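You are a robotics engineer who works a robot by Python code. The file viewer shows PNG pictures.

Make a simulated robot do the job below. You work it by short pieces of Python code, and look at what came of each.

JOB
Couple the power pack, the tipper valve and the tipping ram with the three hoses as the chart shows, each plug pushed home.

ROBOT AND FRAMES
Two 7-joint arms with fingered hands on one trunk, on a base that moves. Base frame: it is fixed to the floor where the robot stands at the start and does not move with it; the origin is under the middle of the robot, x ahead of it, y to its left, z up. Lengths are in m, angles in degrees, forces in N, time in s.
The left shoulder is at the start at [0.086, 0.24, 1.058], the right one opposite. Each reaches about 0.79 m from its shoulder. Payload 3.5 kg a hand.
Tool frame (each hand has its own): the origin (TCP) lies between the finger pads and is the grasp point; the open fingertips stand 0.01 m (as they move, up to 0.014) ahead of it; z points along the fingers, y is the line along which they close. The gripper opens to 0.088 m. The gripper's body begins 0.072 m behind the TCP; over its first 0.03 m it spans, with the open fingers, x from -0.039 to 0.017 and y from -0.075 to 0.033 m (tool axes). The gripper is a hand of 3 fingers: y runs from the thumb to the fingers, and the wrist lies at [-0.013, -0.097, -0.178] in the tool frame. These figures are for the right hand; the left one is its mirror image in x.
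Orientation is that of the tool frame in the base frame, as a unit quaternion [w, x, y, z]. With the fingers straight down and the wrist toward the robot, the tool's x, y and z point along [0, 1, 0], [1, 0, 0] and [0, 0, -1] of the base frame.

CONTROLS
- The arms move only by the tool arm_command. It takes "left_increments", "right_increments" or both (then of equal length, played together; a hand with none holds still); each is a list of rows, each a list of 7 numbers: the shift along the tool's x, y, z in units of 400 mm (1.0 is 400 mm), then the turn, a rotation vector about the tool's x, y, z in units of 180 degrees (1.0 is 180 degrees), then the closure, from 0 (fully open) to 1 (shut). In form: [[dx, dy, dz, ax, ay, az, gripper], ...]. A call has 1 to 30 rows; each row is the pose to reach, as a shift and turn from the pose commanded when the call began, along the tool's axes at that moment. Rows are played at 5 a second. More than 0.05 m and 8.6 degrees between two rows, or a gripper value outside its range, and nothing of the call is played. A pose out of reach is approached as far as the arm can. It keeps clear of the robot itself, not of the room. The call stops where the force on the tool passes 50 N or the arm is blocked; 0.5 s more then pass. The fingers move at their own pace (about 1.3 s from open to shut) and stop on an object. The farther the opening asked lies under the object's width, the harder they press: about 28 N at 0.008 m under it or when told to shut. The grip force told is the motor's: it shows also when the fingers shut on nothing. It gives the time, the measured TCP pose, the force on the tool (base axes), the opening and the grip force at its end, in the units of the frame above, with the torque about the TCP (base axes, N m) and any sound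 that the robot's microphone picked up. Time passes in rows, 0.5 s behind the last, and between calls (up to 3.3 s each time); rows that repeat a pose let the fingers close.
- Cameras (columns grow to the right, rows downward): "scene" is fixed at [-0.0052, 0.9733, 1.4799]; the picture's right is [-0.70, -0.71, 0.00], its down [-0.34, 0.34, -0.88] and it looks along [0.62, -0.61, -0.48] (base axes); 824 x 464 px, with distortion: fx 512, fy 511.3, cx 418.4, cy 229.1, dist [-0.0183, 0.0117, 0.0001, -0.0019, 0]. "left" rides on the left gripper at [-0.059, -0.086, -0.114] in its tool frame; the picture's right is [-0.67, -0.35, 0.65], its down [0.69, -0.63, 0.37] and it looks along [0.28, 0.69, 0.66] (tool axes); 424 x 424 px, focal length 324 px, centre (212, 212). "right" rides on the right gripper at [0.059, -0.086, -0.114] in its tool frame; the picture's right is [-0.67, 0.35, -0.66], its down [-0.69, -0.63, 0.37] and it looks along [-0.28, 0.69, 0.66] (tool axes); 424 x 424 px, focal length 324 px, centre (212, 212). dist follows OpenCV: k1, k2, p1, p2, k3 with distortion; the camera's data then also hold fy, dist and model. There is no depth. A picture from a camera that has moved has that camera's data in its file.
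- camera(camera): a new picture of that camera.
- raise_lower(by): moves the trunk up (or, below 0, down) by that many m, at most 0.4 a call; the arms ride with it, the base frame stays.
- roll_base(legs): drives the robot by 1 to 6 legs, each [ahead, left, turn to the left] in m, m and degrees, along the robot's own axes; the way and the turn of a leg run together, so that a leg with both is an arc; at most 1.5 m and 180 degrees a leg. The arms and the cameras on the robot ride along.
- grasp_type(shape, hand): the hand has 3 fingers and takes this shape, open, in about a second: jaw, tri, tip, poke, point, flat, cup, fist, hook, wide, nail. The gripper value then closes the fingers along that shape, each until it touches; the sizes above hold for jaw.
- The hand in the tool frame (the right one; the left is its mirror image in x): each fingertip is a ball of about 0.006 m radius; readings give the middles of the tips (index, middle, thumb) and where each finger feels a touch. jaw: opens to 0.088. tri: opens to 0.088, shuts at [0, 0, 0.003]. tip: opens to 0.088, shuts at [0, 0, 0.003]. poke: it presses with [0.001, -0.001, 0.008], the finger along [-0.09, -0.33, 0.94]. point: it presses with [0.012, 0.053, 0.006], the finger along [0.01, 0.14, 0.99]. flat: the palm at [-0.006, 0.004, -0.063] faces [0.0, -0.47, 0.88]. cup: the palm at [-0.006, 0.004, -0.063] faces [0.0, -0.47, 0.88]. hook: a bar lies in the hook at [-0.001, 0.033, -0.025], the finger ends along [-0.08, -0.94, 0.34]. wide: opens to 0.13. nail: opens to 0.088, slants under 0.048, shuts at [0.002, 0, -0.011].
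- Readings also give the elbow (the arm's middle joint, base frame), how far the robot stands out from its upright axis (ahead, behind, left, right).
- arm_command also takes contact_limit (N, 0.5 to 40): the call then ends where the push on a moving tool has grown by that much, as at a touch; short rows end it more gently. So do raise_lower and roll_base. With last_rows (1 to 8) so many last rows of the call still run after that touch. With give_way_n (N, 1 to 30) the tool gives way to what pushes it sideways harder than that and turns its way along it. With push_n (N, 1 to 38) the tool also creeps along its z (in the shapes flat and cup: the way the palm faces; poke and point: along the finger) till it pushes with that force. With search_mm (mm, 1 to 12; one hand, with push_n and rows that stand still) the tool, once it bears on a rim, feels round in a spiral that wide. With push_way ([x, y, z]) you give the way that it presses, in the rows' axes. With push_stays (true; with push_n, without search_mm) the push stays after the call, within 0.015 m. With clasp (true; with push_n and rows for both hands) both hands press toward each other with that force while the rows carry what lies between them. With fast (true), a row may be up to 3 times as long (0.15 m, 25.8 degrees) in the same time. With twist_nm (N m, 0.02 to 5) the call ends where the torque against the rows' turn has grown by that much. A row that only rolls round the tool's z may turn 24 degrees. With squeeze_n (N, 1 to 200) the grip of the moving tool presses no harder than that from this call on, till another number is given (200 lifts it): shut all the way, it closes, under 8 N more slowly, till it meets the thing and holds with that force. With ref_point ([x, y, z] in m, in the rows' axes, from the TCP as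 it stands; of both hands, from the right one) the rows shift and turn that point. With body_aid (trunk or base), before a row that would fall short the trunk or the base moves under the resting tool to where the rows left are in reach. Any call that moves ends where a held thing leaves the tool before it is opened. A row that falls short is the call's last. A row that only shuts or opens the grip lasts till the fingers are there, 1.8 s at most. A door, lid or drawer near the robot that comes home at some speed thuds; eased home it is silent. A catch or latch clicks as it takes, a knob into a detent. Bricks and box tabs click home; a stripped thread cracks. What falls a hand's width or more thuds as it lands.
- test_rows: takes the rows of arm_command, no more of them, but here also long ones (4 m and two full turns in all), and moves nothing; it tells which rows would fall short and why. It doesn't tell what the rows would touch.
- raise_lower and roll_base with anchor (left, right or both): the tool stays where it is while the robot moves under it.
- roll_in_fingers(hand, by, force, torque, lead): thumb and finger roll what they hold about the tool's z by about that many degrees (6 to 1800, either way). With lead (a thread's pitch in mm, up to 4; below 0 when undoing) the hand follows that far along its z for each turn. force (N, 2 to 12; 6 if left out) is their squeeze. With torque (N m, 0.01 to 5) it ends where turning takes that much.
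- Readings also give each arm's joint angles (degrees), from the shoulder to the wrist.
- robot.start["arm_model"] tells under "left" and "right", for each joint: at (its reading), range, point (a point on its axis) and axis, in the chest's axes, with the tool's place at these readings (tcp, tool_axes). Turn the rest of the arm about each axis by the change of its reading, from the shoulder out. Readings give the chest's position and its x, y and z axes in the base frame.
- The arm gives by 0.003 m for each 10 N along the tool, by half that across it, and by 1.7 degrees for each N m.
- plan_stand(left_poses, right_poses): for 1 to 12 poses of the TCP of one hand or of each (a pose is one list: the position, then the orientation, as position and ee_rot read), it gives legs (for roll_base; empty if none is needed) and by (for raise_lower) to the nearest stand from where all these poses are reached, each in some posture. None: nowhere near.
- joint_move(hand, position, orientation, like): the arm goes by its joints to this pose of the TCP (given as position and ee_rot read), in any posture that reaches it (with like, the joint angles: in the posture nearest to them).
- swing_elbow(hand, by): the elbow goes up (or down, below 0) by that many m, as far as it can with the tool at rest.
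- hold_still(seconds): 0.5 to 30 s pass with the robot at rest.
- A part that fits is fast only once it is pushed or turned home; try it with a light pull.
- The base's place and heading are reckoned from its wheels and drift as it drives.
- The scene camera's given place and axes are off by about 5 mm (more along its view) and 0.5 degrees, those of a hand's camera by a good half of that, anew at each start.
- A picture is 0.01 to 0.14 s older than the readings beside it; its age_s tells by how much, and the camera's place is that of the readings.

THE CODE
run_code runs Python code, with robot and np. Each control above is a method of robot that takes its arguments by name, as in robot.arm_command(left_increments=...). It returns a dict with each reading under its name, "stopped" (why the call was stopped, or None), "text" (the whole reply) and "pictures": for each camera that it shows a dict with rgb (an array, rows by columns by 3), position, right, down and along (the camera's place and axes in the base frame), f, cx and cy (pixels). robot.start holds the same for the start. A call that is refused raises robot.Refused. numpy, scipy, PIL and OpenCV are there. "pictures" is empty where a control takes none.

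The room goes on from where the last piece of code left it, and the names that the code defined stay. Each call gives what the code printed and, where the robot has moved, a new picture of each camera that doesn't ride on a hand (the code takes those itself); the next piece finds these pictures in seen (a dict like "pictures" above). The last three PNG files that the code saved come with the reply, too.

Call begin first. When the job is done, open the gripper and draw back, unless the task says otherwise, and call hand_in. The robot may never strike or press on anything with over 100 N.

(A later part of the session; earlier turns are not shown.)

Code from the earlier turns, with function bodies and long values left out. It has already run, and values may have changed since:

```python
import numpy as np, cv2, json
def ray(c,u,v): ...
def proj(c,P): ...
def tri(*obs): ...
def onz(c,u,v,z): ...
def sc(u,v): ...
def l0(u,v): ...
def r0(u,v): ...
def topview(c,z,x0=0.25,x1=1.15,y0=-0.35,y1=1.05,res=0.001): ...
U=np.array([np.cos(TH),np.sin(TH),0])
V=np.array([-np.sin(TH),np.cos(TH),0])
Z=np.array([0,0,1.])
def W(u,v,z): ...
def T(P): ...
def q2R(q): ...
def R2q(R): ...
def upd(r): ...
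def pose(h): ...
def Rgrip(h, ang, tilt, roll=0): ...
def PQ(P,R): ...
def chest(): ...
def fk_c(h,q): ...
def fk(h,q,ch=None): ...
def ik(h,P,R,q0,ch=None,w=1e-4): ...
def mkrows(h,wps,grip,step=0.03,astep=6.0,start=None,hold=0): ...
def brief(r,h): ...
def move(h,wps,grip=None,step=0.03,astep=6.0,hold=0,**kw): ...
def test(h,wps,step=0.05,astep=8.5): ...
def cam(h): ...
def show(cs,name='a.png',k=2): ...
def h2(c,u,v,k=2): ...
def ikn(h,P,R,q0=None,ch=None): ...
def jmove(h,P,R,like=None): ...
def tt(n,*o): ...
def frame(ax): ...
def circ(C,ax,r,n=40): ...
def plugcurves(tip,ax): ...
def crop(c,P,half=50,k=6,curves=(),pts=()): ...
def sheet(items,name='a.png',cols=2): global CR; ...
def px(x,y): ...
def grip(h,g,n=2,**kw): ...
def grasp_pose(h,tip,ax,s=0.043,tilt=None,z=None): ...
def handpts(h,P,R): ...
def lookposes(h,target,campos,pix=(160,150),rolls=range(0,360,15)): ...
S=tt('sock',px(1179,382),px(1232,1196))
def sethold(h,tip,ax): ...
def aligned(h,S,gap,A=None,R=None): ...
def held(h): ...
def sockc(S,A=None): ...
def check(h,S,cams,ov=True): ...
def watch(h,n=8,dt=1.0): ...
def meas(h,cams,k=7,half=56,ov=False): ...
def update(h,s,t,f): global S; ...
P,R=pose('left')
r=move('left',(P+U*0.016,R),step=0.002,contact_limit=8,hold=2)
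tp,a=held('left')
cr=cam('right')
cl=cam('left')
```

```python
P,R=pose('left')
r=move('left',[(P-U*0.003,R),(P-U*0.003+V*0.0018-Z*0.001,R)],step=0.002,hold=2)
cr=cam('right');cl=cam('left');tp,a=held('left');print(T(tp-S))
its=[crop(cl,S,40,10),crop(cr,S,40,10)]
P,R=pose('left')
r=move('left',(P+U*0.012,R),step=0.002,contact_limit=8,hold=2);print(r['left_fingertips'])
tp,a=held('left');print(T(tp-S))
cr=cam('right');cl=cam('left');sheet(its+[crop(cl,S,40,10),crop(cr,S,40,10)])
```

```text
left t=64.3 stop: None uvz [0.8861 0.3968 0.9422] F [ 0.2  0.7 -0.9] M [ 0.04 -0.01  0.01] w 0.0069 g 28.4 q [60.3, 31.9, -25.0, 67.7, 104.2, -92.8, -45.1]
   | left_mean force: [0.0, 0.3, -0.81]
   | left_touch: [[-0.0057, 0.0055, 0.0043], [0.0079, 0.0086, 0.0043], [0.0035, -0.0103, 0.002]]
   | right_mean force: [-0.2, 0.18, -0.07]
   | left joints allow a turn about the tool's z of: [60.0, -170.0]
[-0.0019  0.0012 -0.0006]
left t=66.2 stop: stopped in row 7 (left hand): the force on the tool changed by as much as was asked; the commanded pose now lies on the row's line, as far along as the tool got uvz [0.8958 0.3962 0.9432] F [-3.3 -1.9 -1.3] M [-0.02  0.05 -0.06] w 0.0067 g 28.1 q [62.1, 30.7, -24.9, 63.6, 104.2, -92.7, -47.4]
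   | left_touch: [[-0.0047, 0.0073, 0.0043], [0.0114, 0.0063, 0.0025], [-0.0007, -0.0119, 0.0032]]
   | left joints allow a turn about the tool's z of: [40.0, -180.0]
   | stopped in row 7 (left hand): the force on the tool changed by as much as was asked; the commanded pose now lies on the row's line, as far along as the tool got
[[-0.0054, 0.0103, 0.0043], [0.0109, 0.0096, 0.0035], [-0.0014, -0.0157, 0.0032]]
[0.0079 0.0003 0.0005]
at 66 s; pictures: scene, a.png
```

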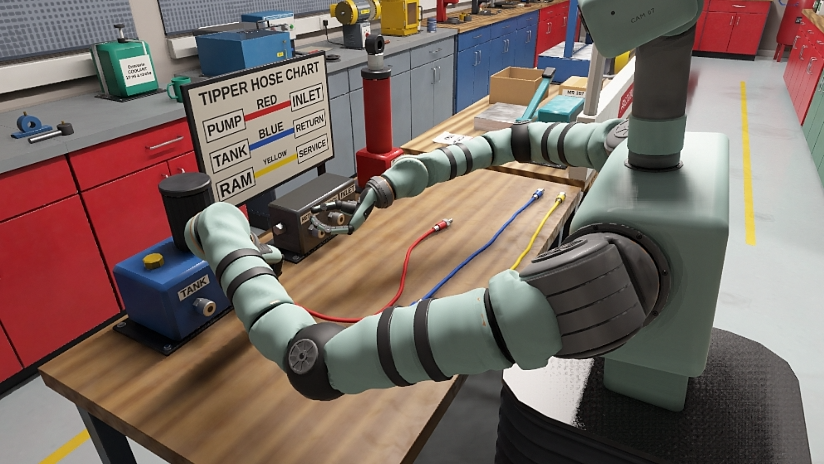

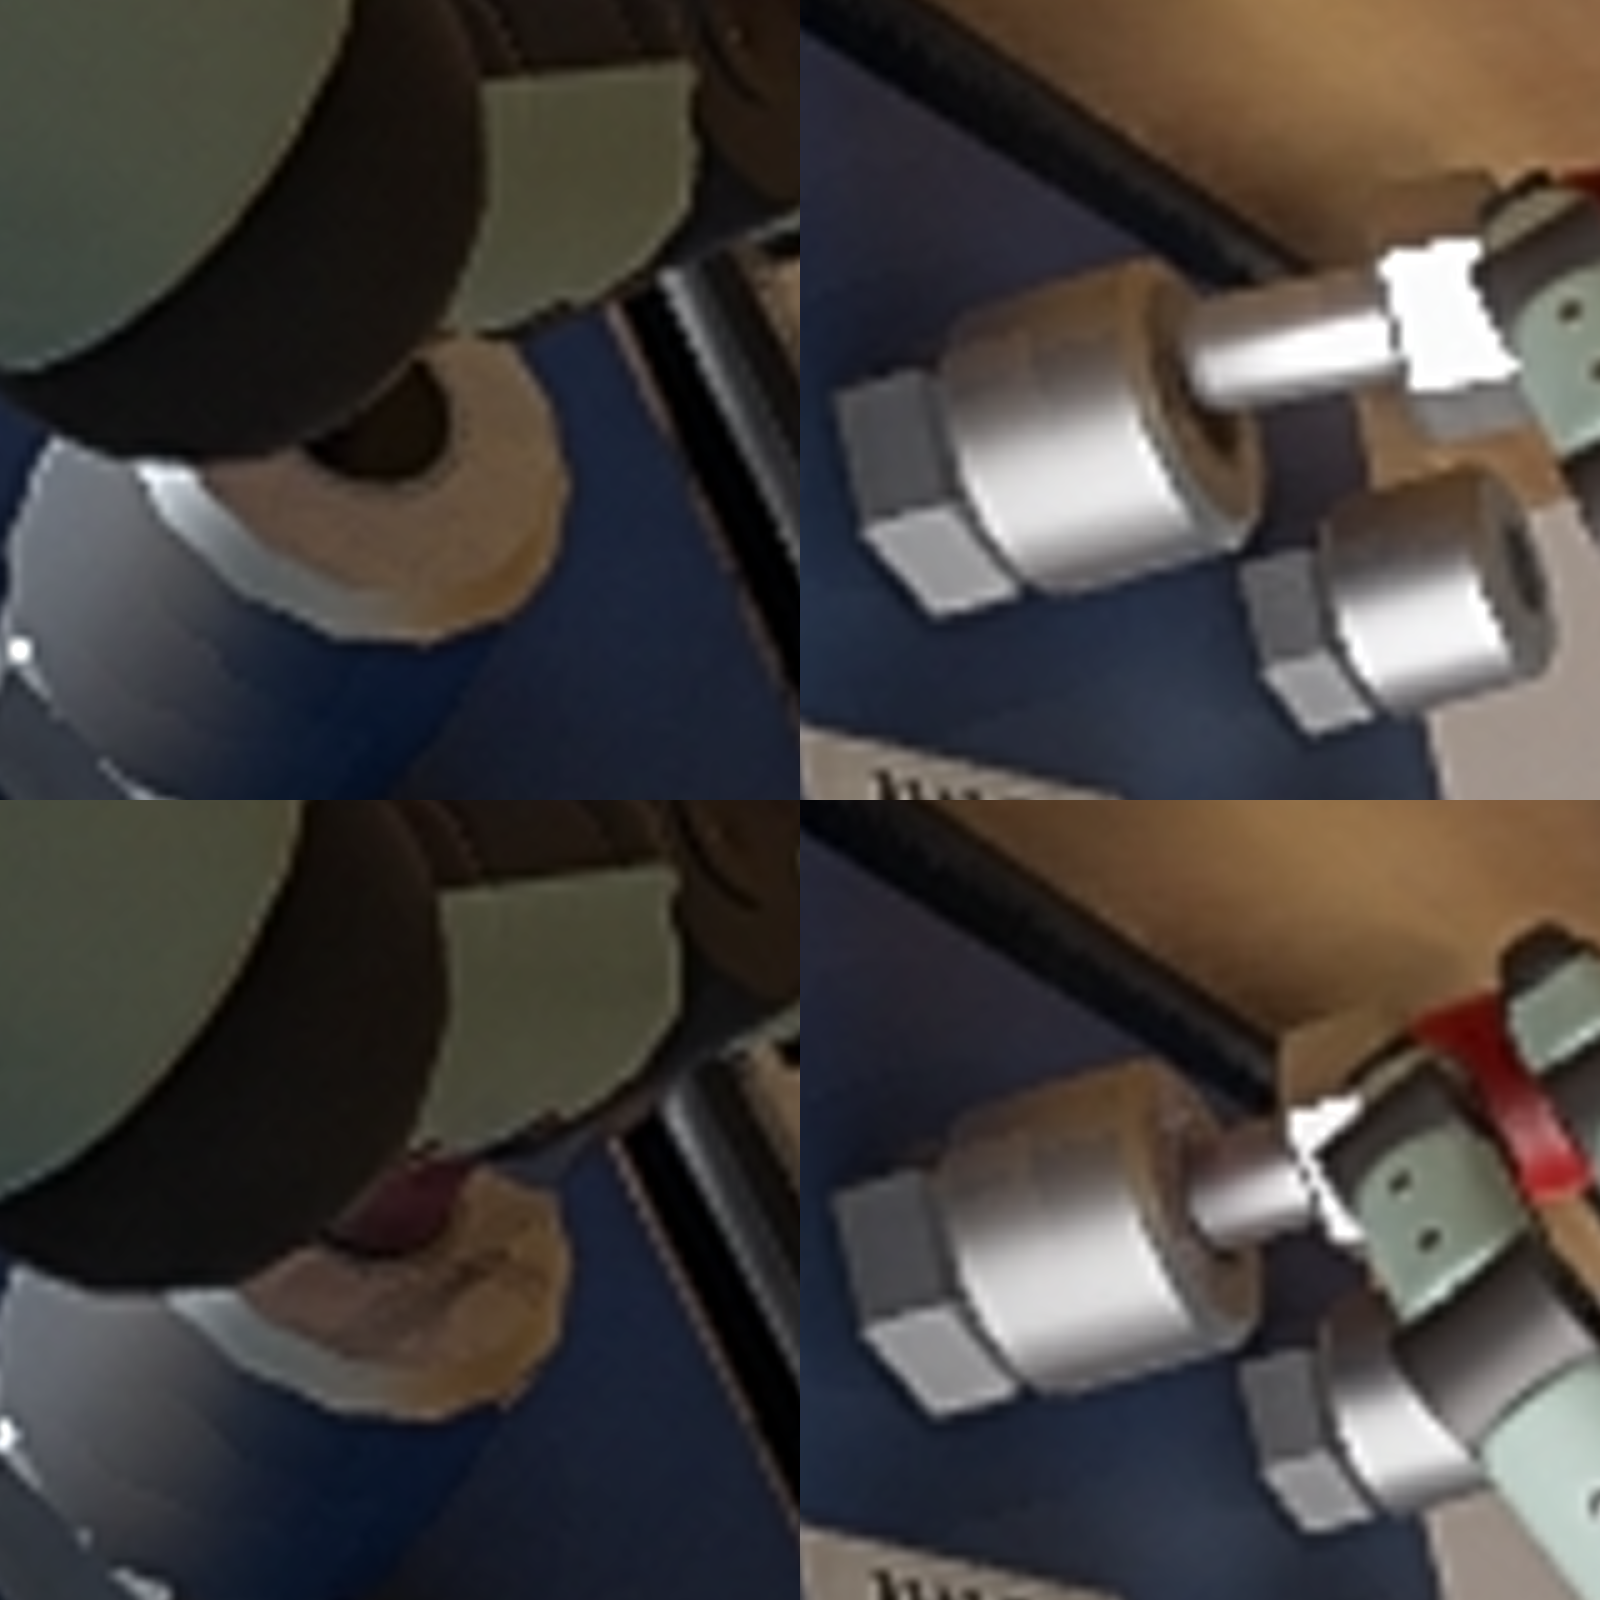

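```python
P,R=pose('left')
r=move('left',(P+U*0.016,R),step=0.0015,contact_limit=20,hold=2);print(r['text'])
tp,a=held('left');print(T(tp-S))
cr=cam('right');cl=cam('left');sheet([crop(cl,S-U*.02,66,6),crop(cr,S-U*.02,50,8)[:1]+(None,)] if 0 else [crop(cl,S-U*.02,66,6),crop(cr,S-U*.02,66,6)])
```

```text
left t=69.0 stop: None uvz [0.907  0.3951 0.9435] F [-16.5  -3.6   0.2] M [ 0.02  0.04 -0.13] w 0.0072 g 28.0 q [65.2, 28.7, -24.7, 56.4, 104.2, -92.7, -51.2]
   | left_mean force: [-15.5, -7.77, 0.66]
   | left_touch: [[-0.0054, 0.0079, 0.0046], [0.0106, 0.0063, 0.0026], [-0.0068, -0.0108, 0.0023]]
   | right_mean force: [-0.32, -0.55, 0.24]
   | left joints allow a turn about the tool's z of: [30.0, -200.0]
time_s: 69.0
left_position: [0.7541, 0.6404, 0.9435]
left_ee_rot: [-0.019, 0.981, 0.112, 0.156]
left_wrist_force: [-14.8, -8.2, 0.2]
left_mean force: [-15.5, -7.77, 0.66]
left_ft_torque: [0.01, 0.04, -0.13]
left_gripper_width: 0.0072
left_gripper_force: 28.0
left_shape: jaw
left_fingertips: [[-0.0054, 0.0103, 0.0043], [0.0101, 0.0091, 0.0033], [-0.0058, -0.0149, 0.0023]]
left_touch: [[-0.0054, 0.0079, 0.0046], [0.0106, 0.0063, 0.0026], [-0.0068, -0.0108, 0.0023]]
left_joint angles: [65.2, 28.7, -24.7, 56.4, 104.2, -92.7, -51.2]
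left_elbow: [0.4082, 0.7214, 1.0676]
right_position: [0.7425, 0.5115, 1.0449]
right_ee_rot: [0.749, -0.458, 0.467, 0.101]
right_wrist_force: [0.0, 0.1, 0.2]
right_mean force: [-0.32, -0.55, 0.24]
right_ft_torque: [-0.01, 0.0, 0.01]
right_gripper_width: 0.008
right_gripper_force: 0.1
right_shape: jaw
right_fingertips: [[0.0053, 0.01, 0.0025], [-0.0089, 0.0098, 0.0026], [-0.0003, -0.0107, 0.0029]]
right_joint angles: [69.4, 48.1, -66.0, 96.6, -88.3, 12.7, 32.7]
right_elbow: [0.5954, 0.0532, 1.1094]
left joints allow a turn about the tool's z of: [30.0, -200.0]
trunk travel left (down, up): [-0.251, 0.204]
robot x, y, heading: [0.1775, 0.3269, 17.0]
stands out: [0.66, 0.254, 0.388, 0.454]
chest position: [0.1844, 0.3263, 1.1755]
chest axes: [[0.9497, 0.2929, -0.1111], [-0.2946, 0.9556, 0.0006], [0.1064, 0.0322, 0.9938]]
[ 0.019  -0.0009  0.0005]
at 69 s; pictures: scene, a.png
```

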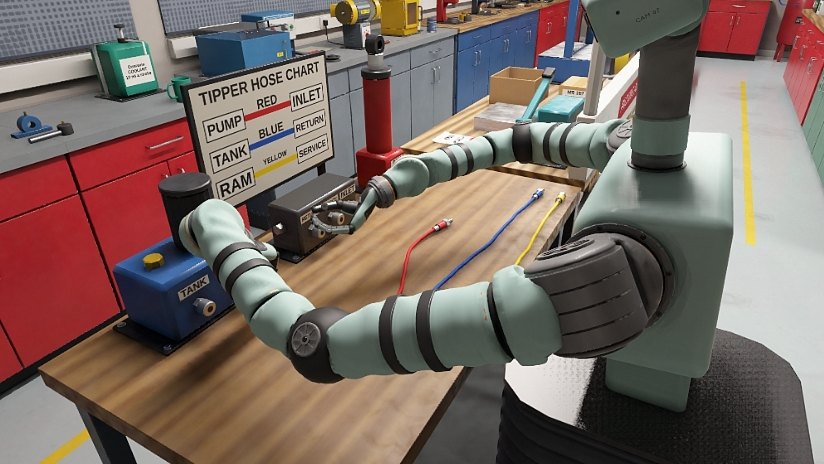

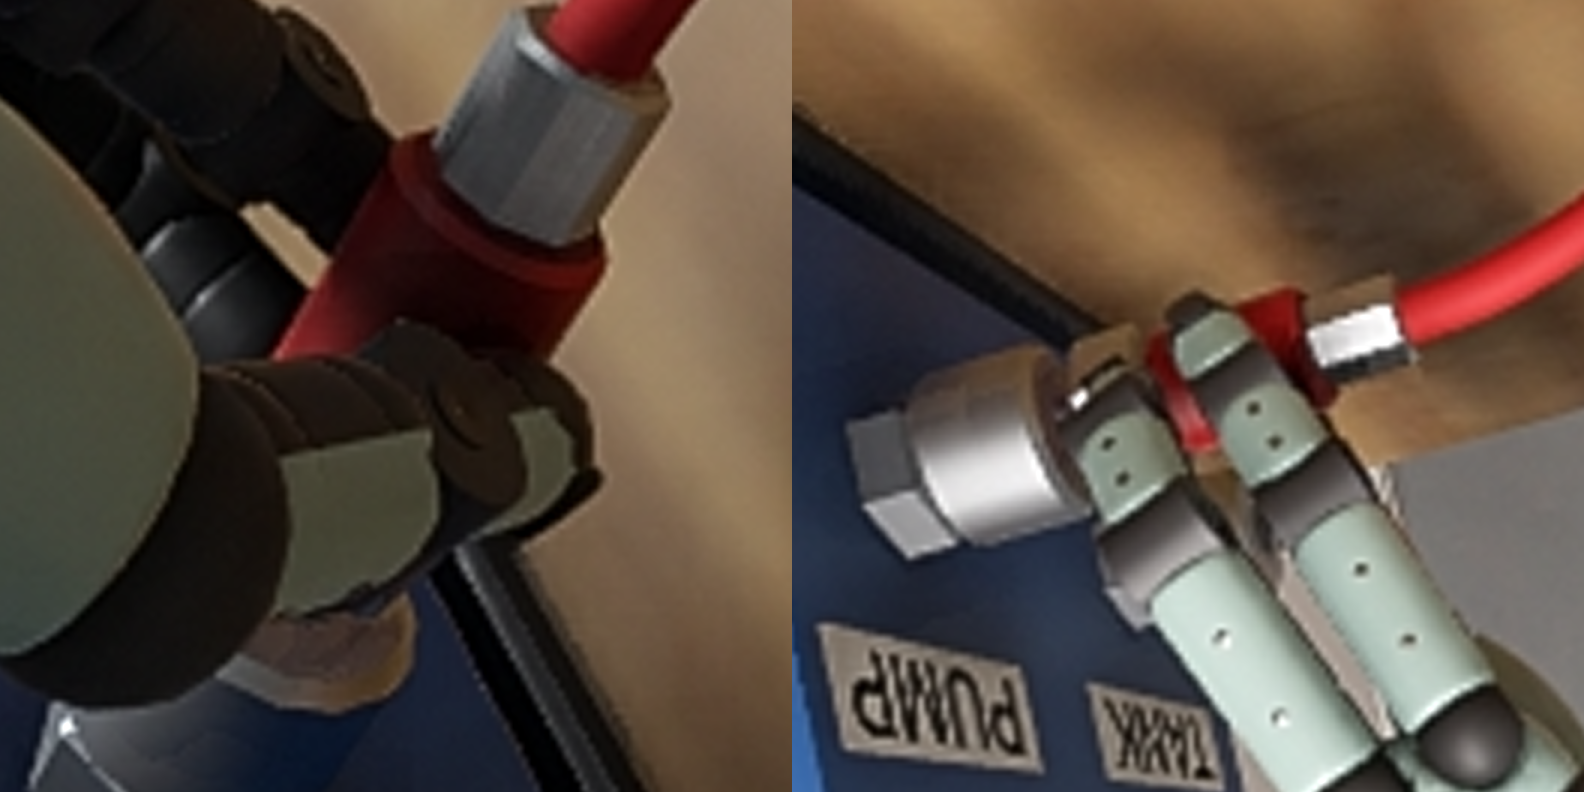

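```python
def depth(o,S,L=0.066):
    c,u,v=o;p0,d=ray(c,u,v)
    A=np.stack([U,-d],1);t=np.linalg.lstsq(A,p0-S,rcond=None)[0]
    return L+t[0],np.linalg.norm(S+U*t[0]-p0-d*t[1])
print(depth(px(1403,318),S))
P,R=pose('left')
r=move('left',(P+U*0.009-V*0.001,R),step=0.0015,contact_limit=15,hold=2);print(r['left_fingertips'])
tp,a=held('left');print(T(tp-S))
cr=cam('right');cl=cam('left');sheet([crop(cl,S-U*.02,66,6),crop(cr,S-U*.02,66,6)])
```

```text
(np.float64(0.011375252458621768), np.float64(0.002850751604901592))
left t=71.0 stop: None uvz [0.914  0.3953 0.9435] F [-20.7   0.5   1.2] M [ 0.02  0.11 -0.15] w 0.0078 g 27.6 q [67.1, 27.5, -24.5, 51.9, 104.0, -92.5, -53.5]
   | left_mean force: [-19.43, -5.9, 0.88]
   | left_touch: [[-0.0049, 0.0072, 0.0043], [0.0096, 0.0058, 0.003], [-0.0087, -0.0114, 0.0026]]
   | right_mean force: [-0.06, -0.06, -0.25]
   | left joints allow a turn about the tool's z of: [20.0, -200.0]
[[-0.0054, 0.0103, 0.0043], [0.0101, 0.0091, 0.0033], [-0.0091, -0.0151, 0.0015]]
[ 0.026  -0.0007  0.0004]
at 71 s; pictures: scene, a.png
```

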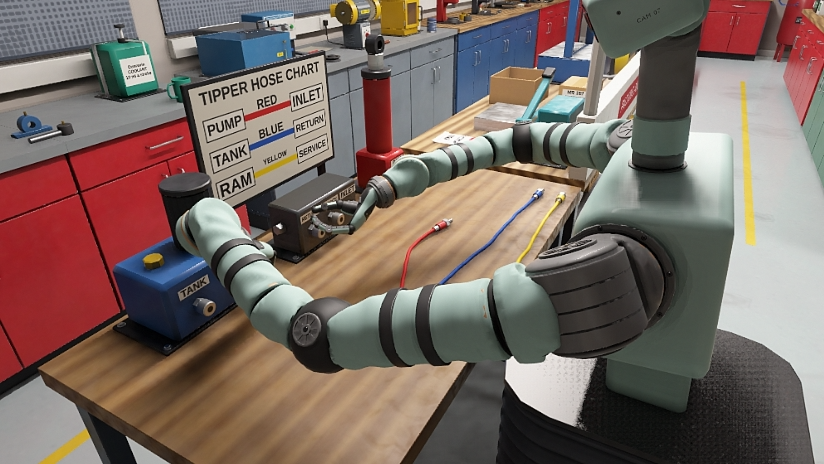

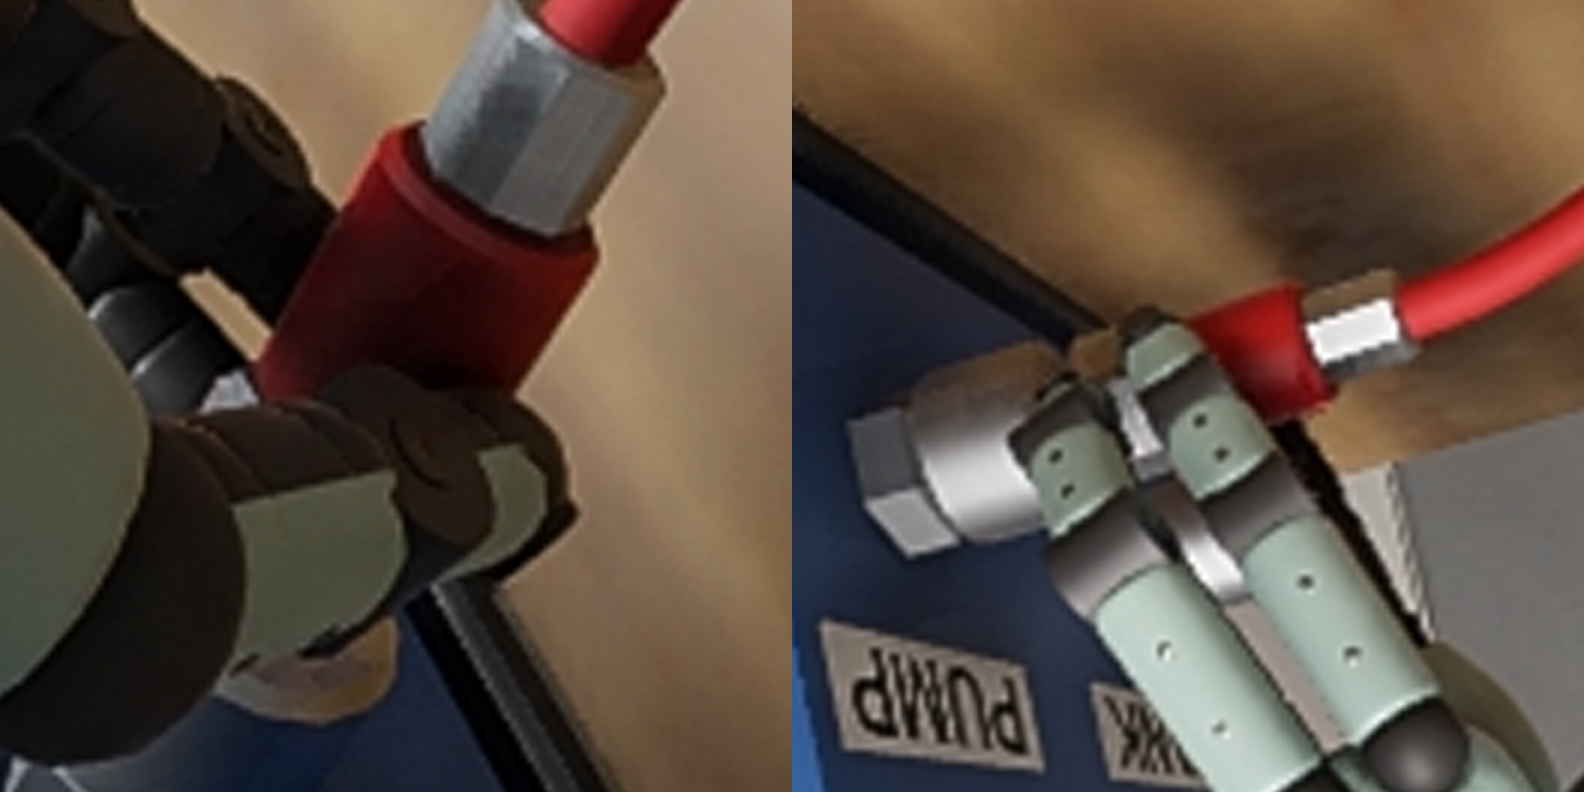

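```python
P,R=pose('left')
r=move('left',(P-U*0.004,R),step=0.002,hold=3);print(r['left_fingertips'])
cr=cam('right');cl=cam('left');its=[crop(cl,S-U*.02,66,6),crop(cr,S-U*.02,66,6)]
sheet(its)
```

```text
left t=72.0 stop: None uvz [0.9146 0.3944 0.9438] F [-10.8   0.6   1.3] M [ 0.04  0.08 -0.15] w 0.0078 g 27.6 q [66.5, 27.9, -24.5, 53.7, 104.0, -92.5, -52.6]
   | left_mean force: [-10.95, -2.56, 2.36]
   | left_touch: [[-0.0049, 0.0071, 0.0043], [0.0101, 0.0058, 0.0024], [-0.0083, -0.0121, 0.0027]]
   | right_mean force: [0.08, 0.0, -0.38]
   | left joints allow a turn about the tool's z of: [20.0, -200.0]
[[-0.0054, 0.0103, 0.0043], [0.0101, 0.0091, 0.0033], [-0.0091, -0.0151, 0.0015]]
at 72 s; pictures: scene, a.png
```

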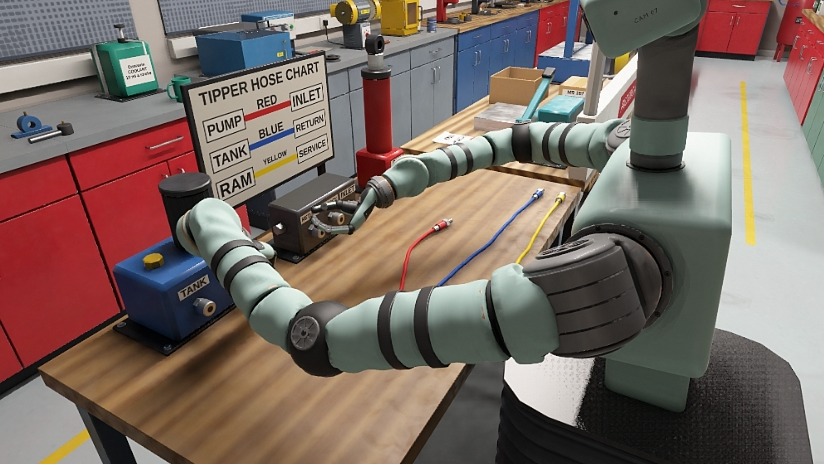

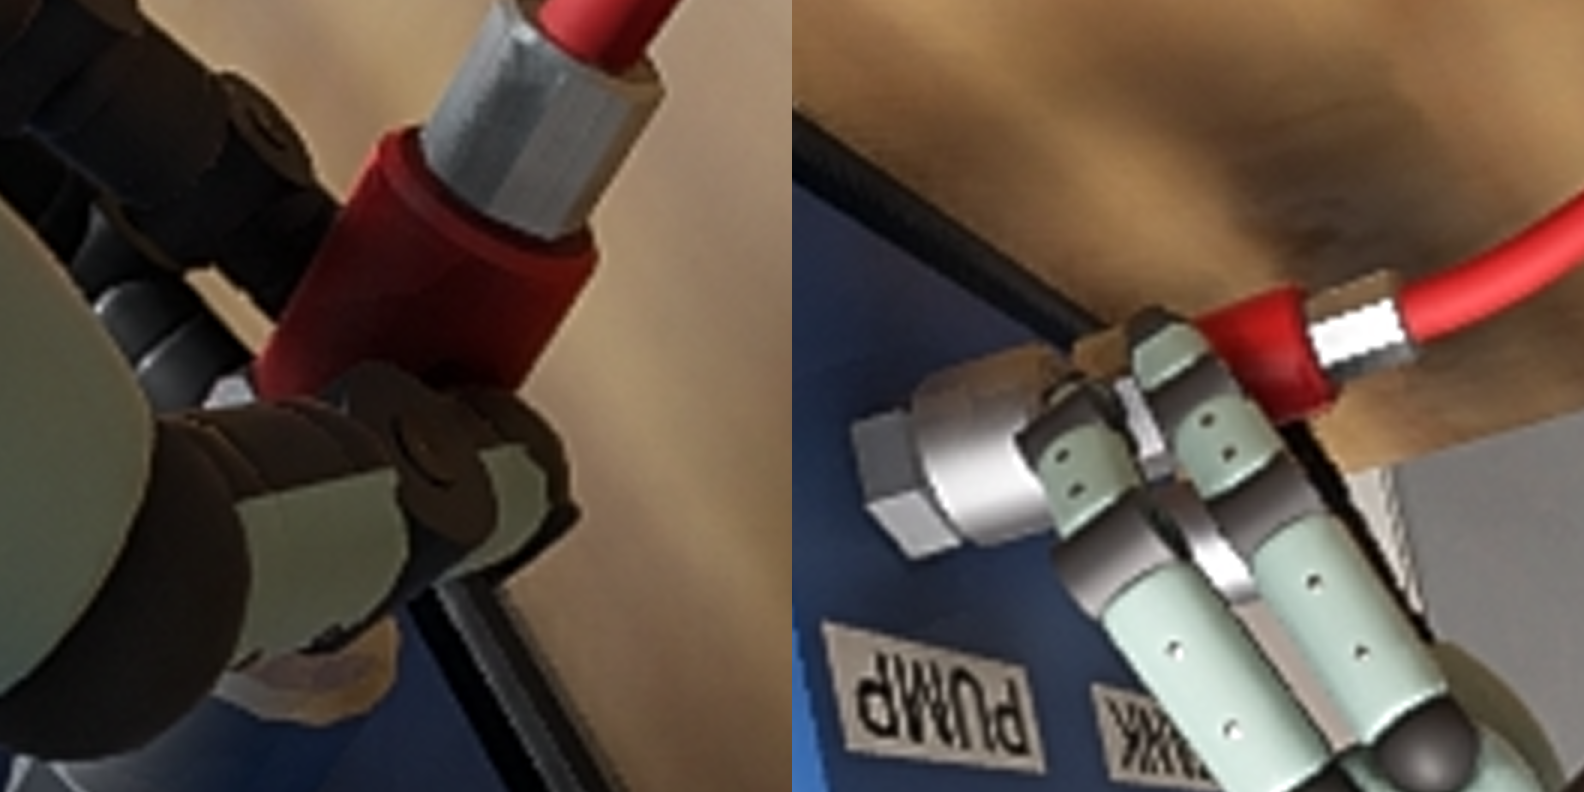

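```python
its=[]
for i in range(2):
    P,R=pose('left')
    r=move('left',(P-U*0.004,R),step=0.002,hold=3);print(r['left_fingertips'])
    cr=cam('right');cl=cam('left');its+=[crop(cl,S-U*.02,66,6),crop(cr,S-U*.02,66,6)]
sheet(its)
```

```text
left t=73.1 stop: None uvz [0.9142 0.3949 0.9436] F [-4.6 -0.3  0.6] M [-0.   -0.01 -0.07] w 0.0078 g 28.0 q [65.9, 28.3, -24.5, 55.1, 104.0, -92.5, -51.8]
   | left_mean force: [-4.14, -2.14, 0.94]
   | left_touch: [[-0.0051, 0.0064, 0.0036], [0.0093, 0.0054, 0.0036], [-0.0074, -0.0126, 0.0019]]
   | right_mean force: [-0.09, 0.07, 0.1]
   | left joints allow a turn about the tool's z of: [30.0, -200.0]
[[-0.0043, 0.0104, 0.0045], [0.0101, 0.0091, 0.0033], [-0.0079, -0.0152, 0.0022]]
left t=74.2 stop: None uvz [0.9124 0.3941 0.9437] F [ 5.8 -1.8  3.3] M [-0.   -0.04 -0.06] w 0.0081 g 27.4 q [65.1, 28.8, -24.6, 57.0, 103.8, -92.4, -51.0]
   | left_mean force: [5.62, 0.91, 3.12]
   | left_touch: [[-0.0036, 0.0074, 0.0041], [0.0083, 0.0065, 0.0034], [-0.007, -0.0118, 0.0022]]
   | right_mean force: [0.0, 0.26, -0.02]
   | left joints allow a turn about the tool's z of: [30.0, -210.0]
[[-0.0043, 0.0104, 0.0045], [0.0082, 0.0088, 0.0027], [-0.0071, -0.0148, 0.0023]]
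at 74 s; pictures: scene, a.png
```

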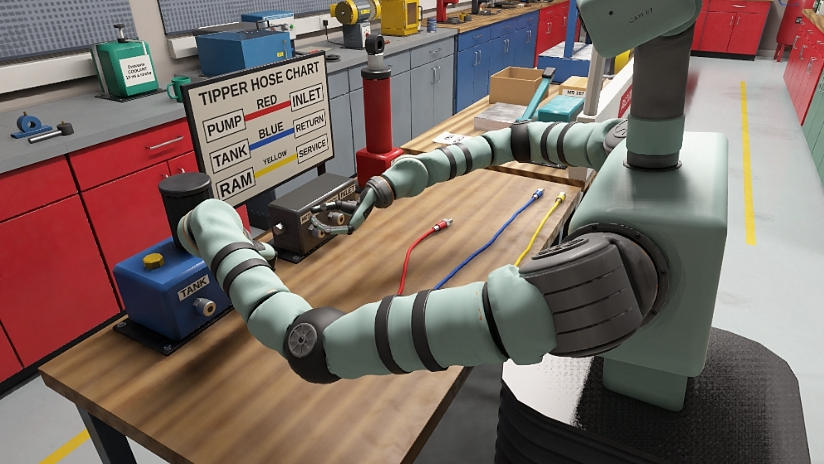

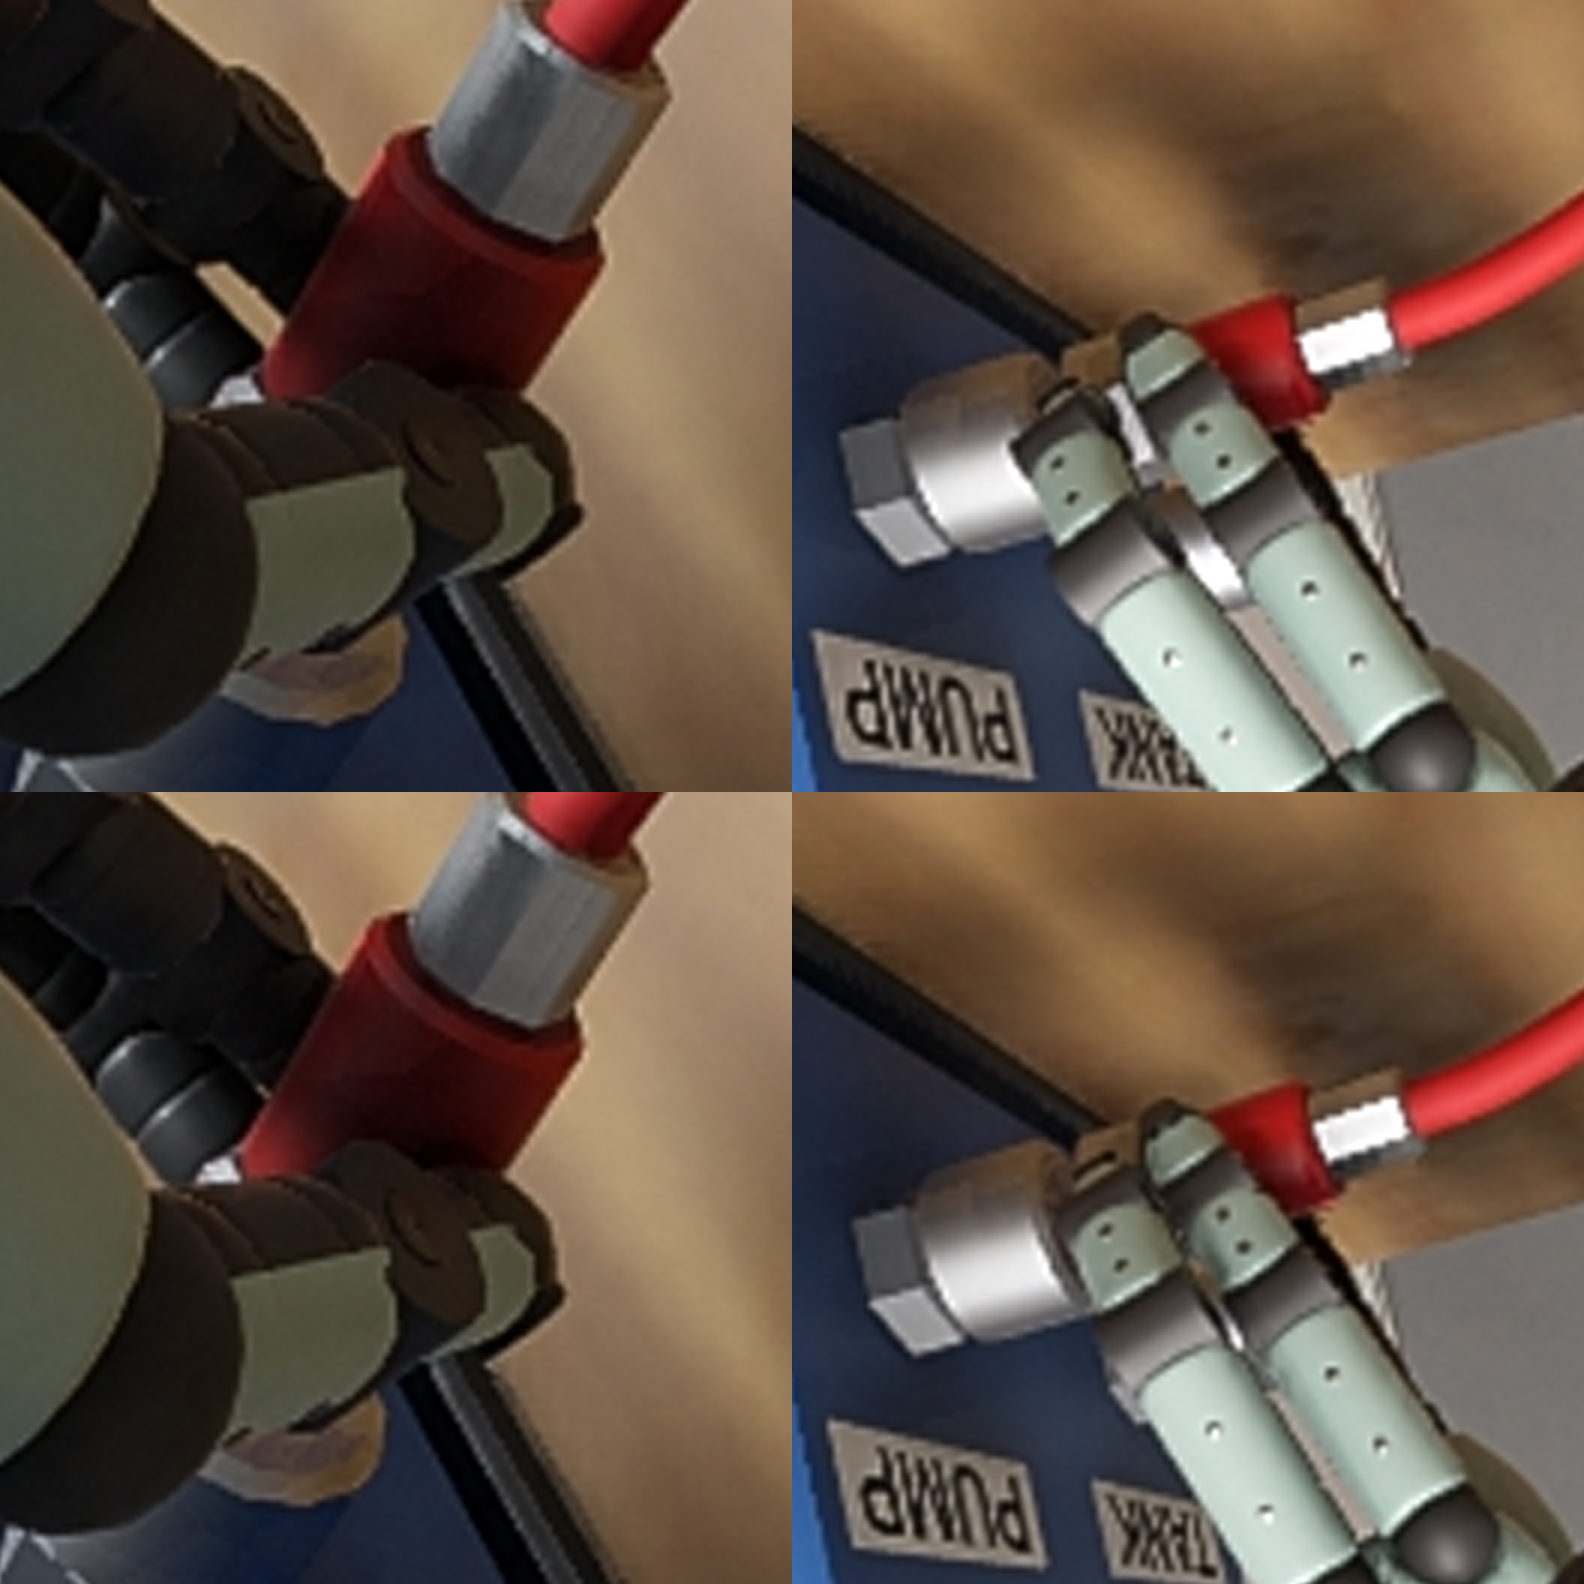

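```python
P,R=pose('left')
r=move('left',(P+U*0.002,R),step=0.002,hold=1)
r=grip('left',0.6,2)
P,R=pose('left')
r=move('left',(P-U*0.025,R),step=0.005,hold=2,contact_limit=4)
cr=cam('right');cl=cam('left');sheet([crop(cl,S-U*.02,66,6),crop(cr,S-U*.02,66,6),crop(cl,S,33,12),crop(cr,S,33,12)])
```

```text
left t=74.9 stop: None uvz [0.9127 0.3941 0.944 ] F [ 5.3 -2.   2. ] M [ 0.    0.01 -0.11] w 0.0077 g 27.7 q [65.2, 28.8, -24.6, 56.8, 103.9, -92.4, -51.0]
   | left_touch: [[-0.0054, 0.0074, 0.0041], [0.0077, 0.006, 0.0033], [-0.0069, -0.0123, 0.0021]]
   | left joints allow a turn about the tool's z of: [30.0, -200.0]
left t=77.8 stop: None uvz [0.9125 0.3945 0.944 ] F [-0.8 -0.2  0.7] M [ 0.01 -0.    0.  ] w 0.0361 g 0.2 q [65.4, 28.7, -24.6, 56.6, 103.8, -92.4, -50.8]
   | left_mean force: [0.98, -0.08, -0.02]
   | right_mean force: [-0.03, 0.03, -0.07]
   | left joints allow a turn about the tool's z of: [30.0, -200.0]
   tips [[-0.0047, 0.024, 0.0032], [0.0093, 0.024, 0.0031], [0.0005, -0.0255, 0.0022]]
left t=79.3 stop: None uvz [0.8856 0.3951 0.9426] F [ 0.7 -0.2  0. ] M [0.01 0.02 0.  ] w 0.0361 g 0.0 q [60.2, 31.9, -25.1, 68.5, 104.1, -92.8, -44.4]
   | left_mean force: [0.03, 0.1, -0.27]
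   | right_mean force: [-0.04, -0.22, -0.06]
   | left joints allow a turn about the tool's z of: [60.0, -170.0]
at 79 s; pictures: scene, a.png
```

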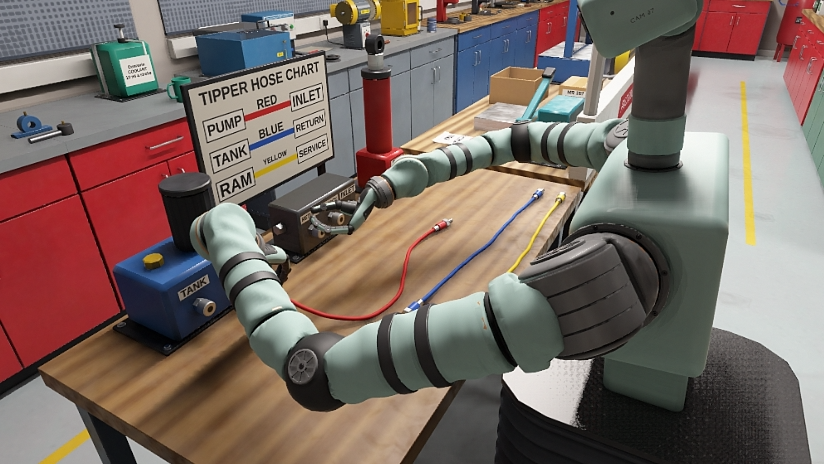

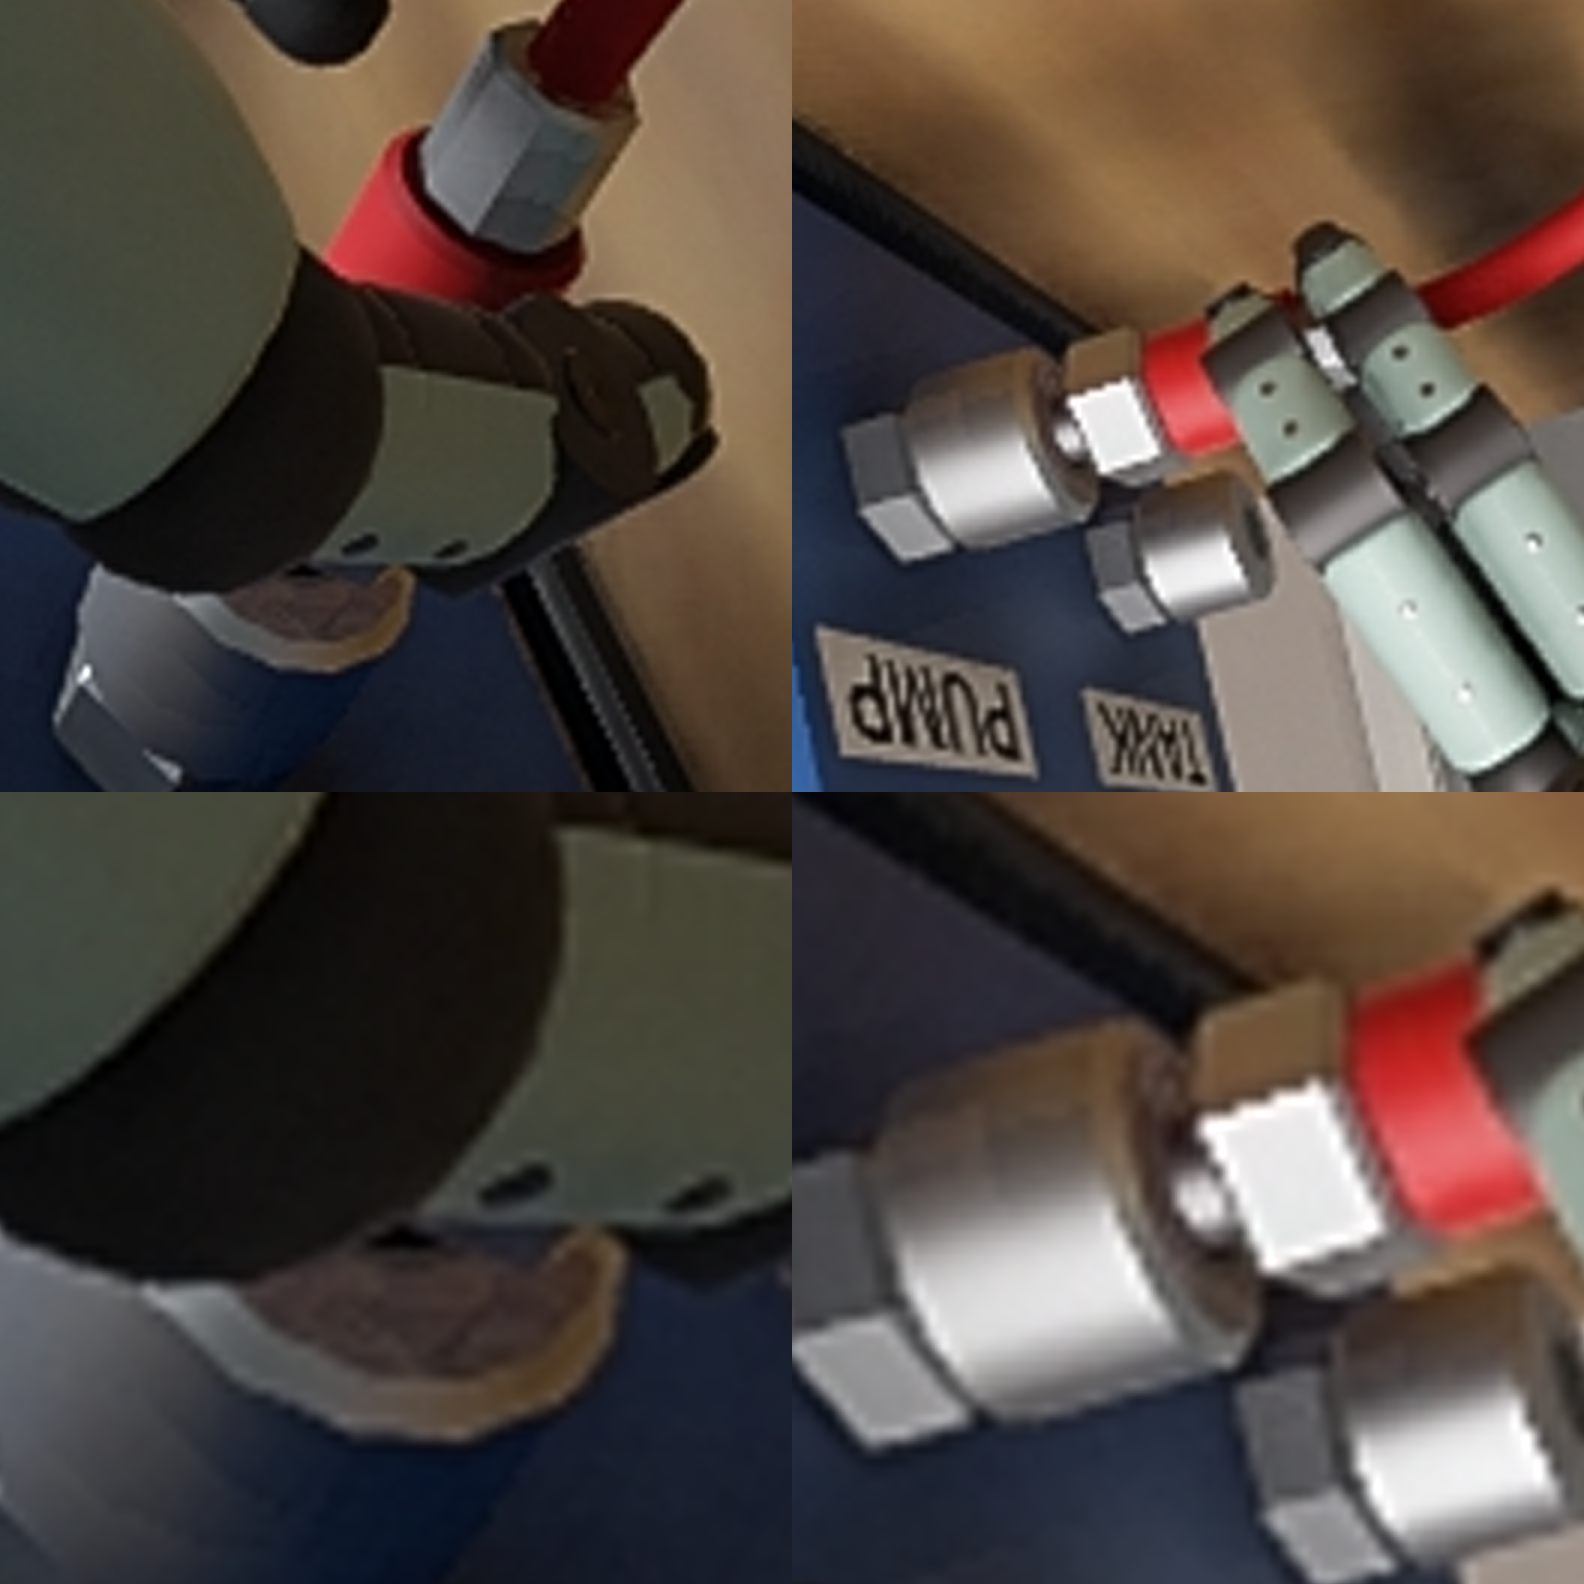

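```python
P,R=pose('left')
r=move('left',(P+U*0.011,R),step=0.004,hold=1)
r=grip('left',1.0,3,squeeze_n=16)
c0=cam('right')
P,R=pose('left')
r=move('left',(P-U*0.008,R),step=0.001,hold=2,contact_limit=9);print(r['left_fingertips'])
cr=cam('right');sheet([crop(c0,S-U*.02,50,8),crop(cr,S-U*.02,50,8)])
```

```text
left t=80.5 stop: None uvz [0.8955 0.3958 0.9421] F [-0.2 -0.4  0.2] M [ 0.01 -0.01  0.  ] w 0.0361 g 0.0 q [62.2, 30.7, -24.9, 63.8, 104.1, -92.7, -47.0]
   | left joints allow a turn about the tool's z of: [40.0, -180.0]
left t=82.3 stop: None uvz [0.8954 0.3962 0.9425] F [ 2.3 -0.4  0.9] M [-0.02 -0.    0.09] w 0.0132 g 16.2 q [62.2, 30.7, -24.9, 63.8, 104.1, -92.7, -47.1]
   | left_mean force: [0.27, -0.09, 0.34]
   | left_touch: [[-0.0069, 0.0085, 0.0025], [0.0092, 0.0072, 0.0027], [-0.0018, -0.011, 0.0021]]
   | right_mean force: [-0.05, -0.16, -0.11]
   | left joints allow a turn about the tool's z of: [40.0, -180.0]
   tips [[-0.0057, 0.011, 0.0032], [0.009, 0.011, 0.0029], [-0.0016, -0.0145, 0.0014]]
left t=84.7 stop: None uvz [0.8915 0.3954 0.9427] F [6.  1.5 1.1] M [ 0.01 -0.02 -0.03] w 0.0114 g 15.9 q [61.1, 31.3, -25.0, 66.4, 104.0, -92.7, -45.8]
   | left_mean force: [5.19, 2.44, 0.19]
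   | left_touch: [[-0.0029, 0.0064, 0.0034], [0.0082, 0.0079, 0.0023], [0.0007, -0.0111, 0.0023]]
   | right_mean force: [0.43, -0.15, 0.05]
   | left joints allow a turn about the tool's z of: [50.0, -170.0]
[[-0.005, 0.0099, 0.0034], [0.009, 0.011, 0.0029], [0.0007, -0.0154, 0.0017]]
at 85 s; pictures: scene, a.png
```

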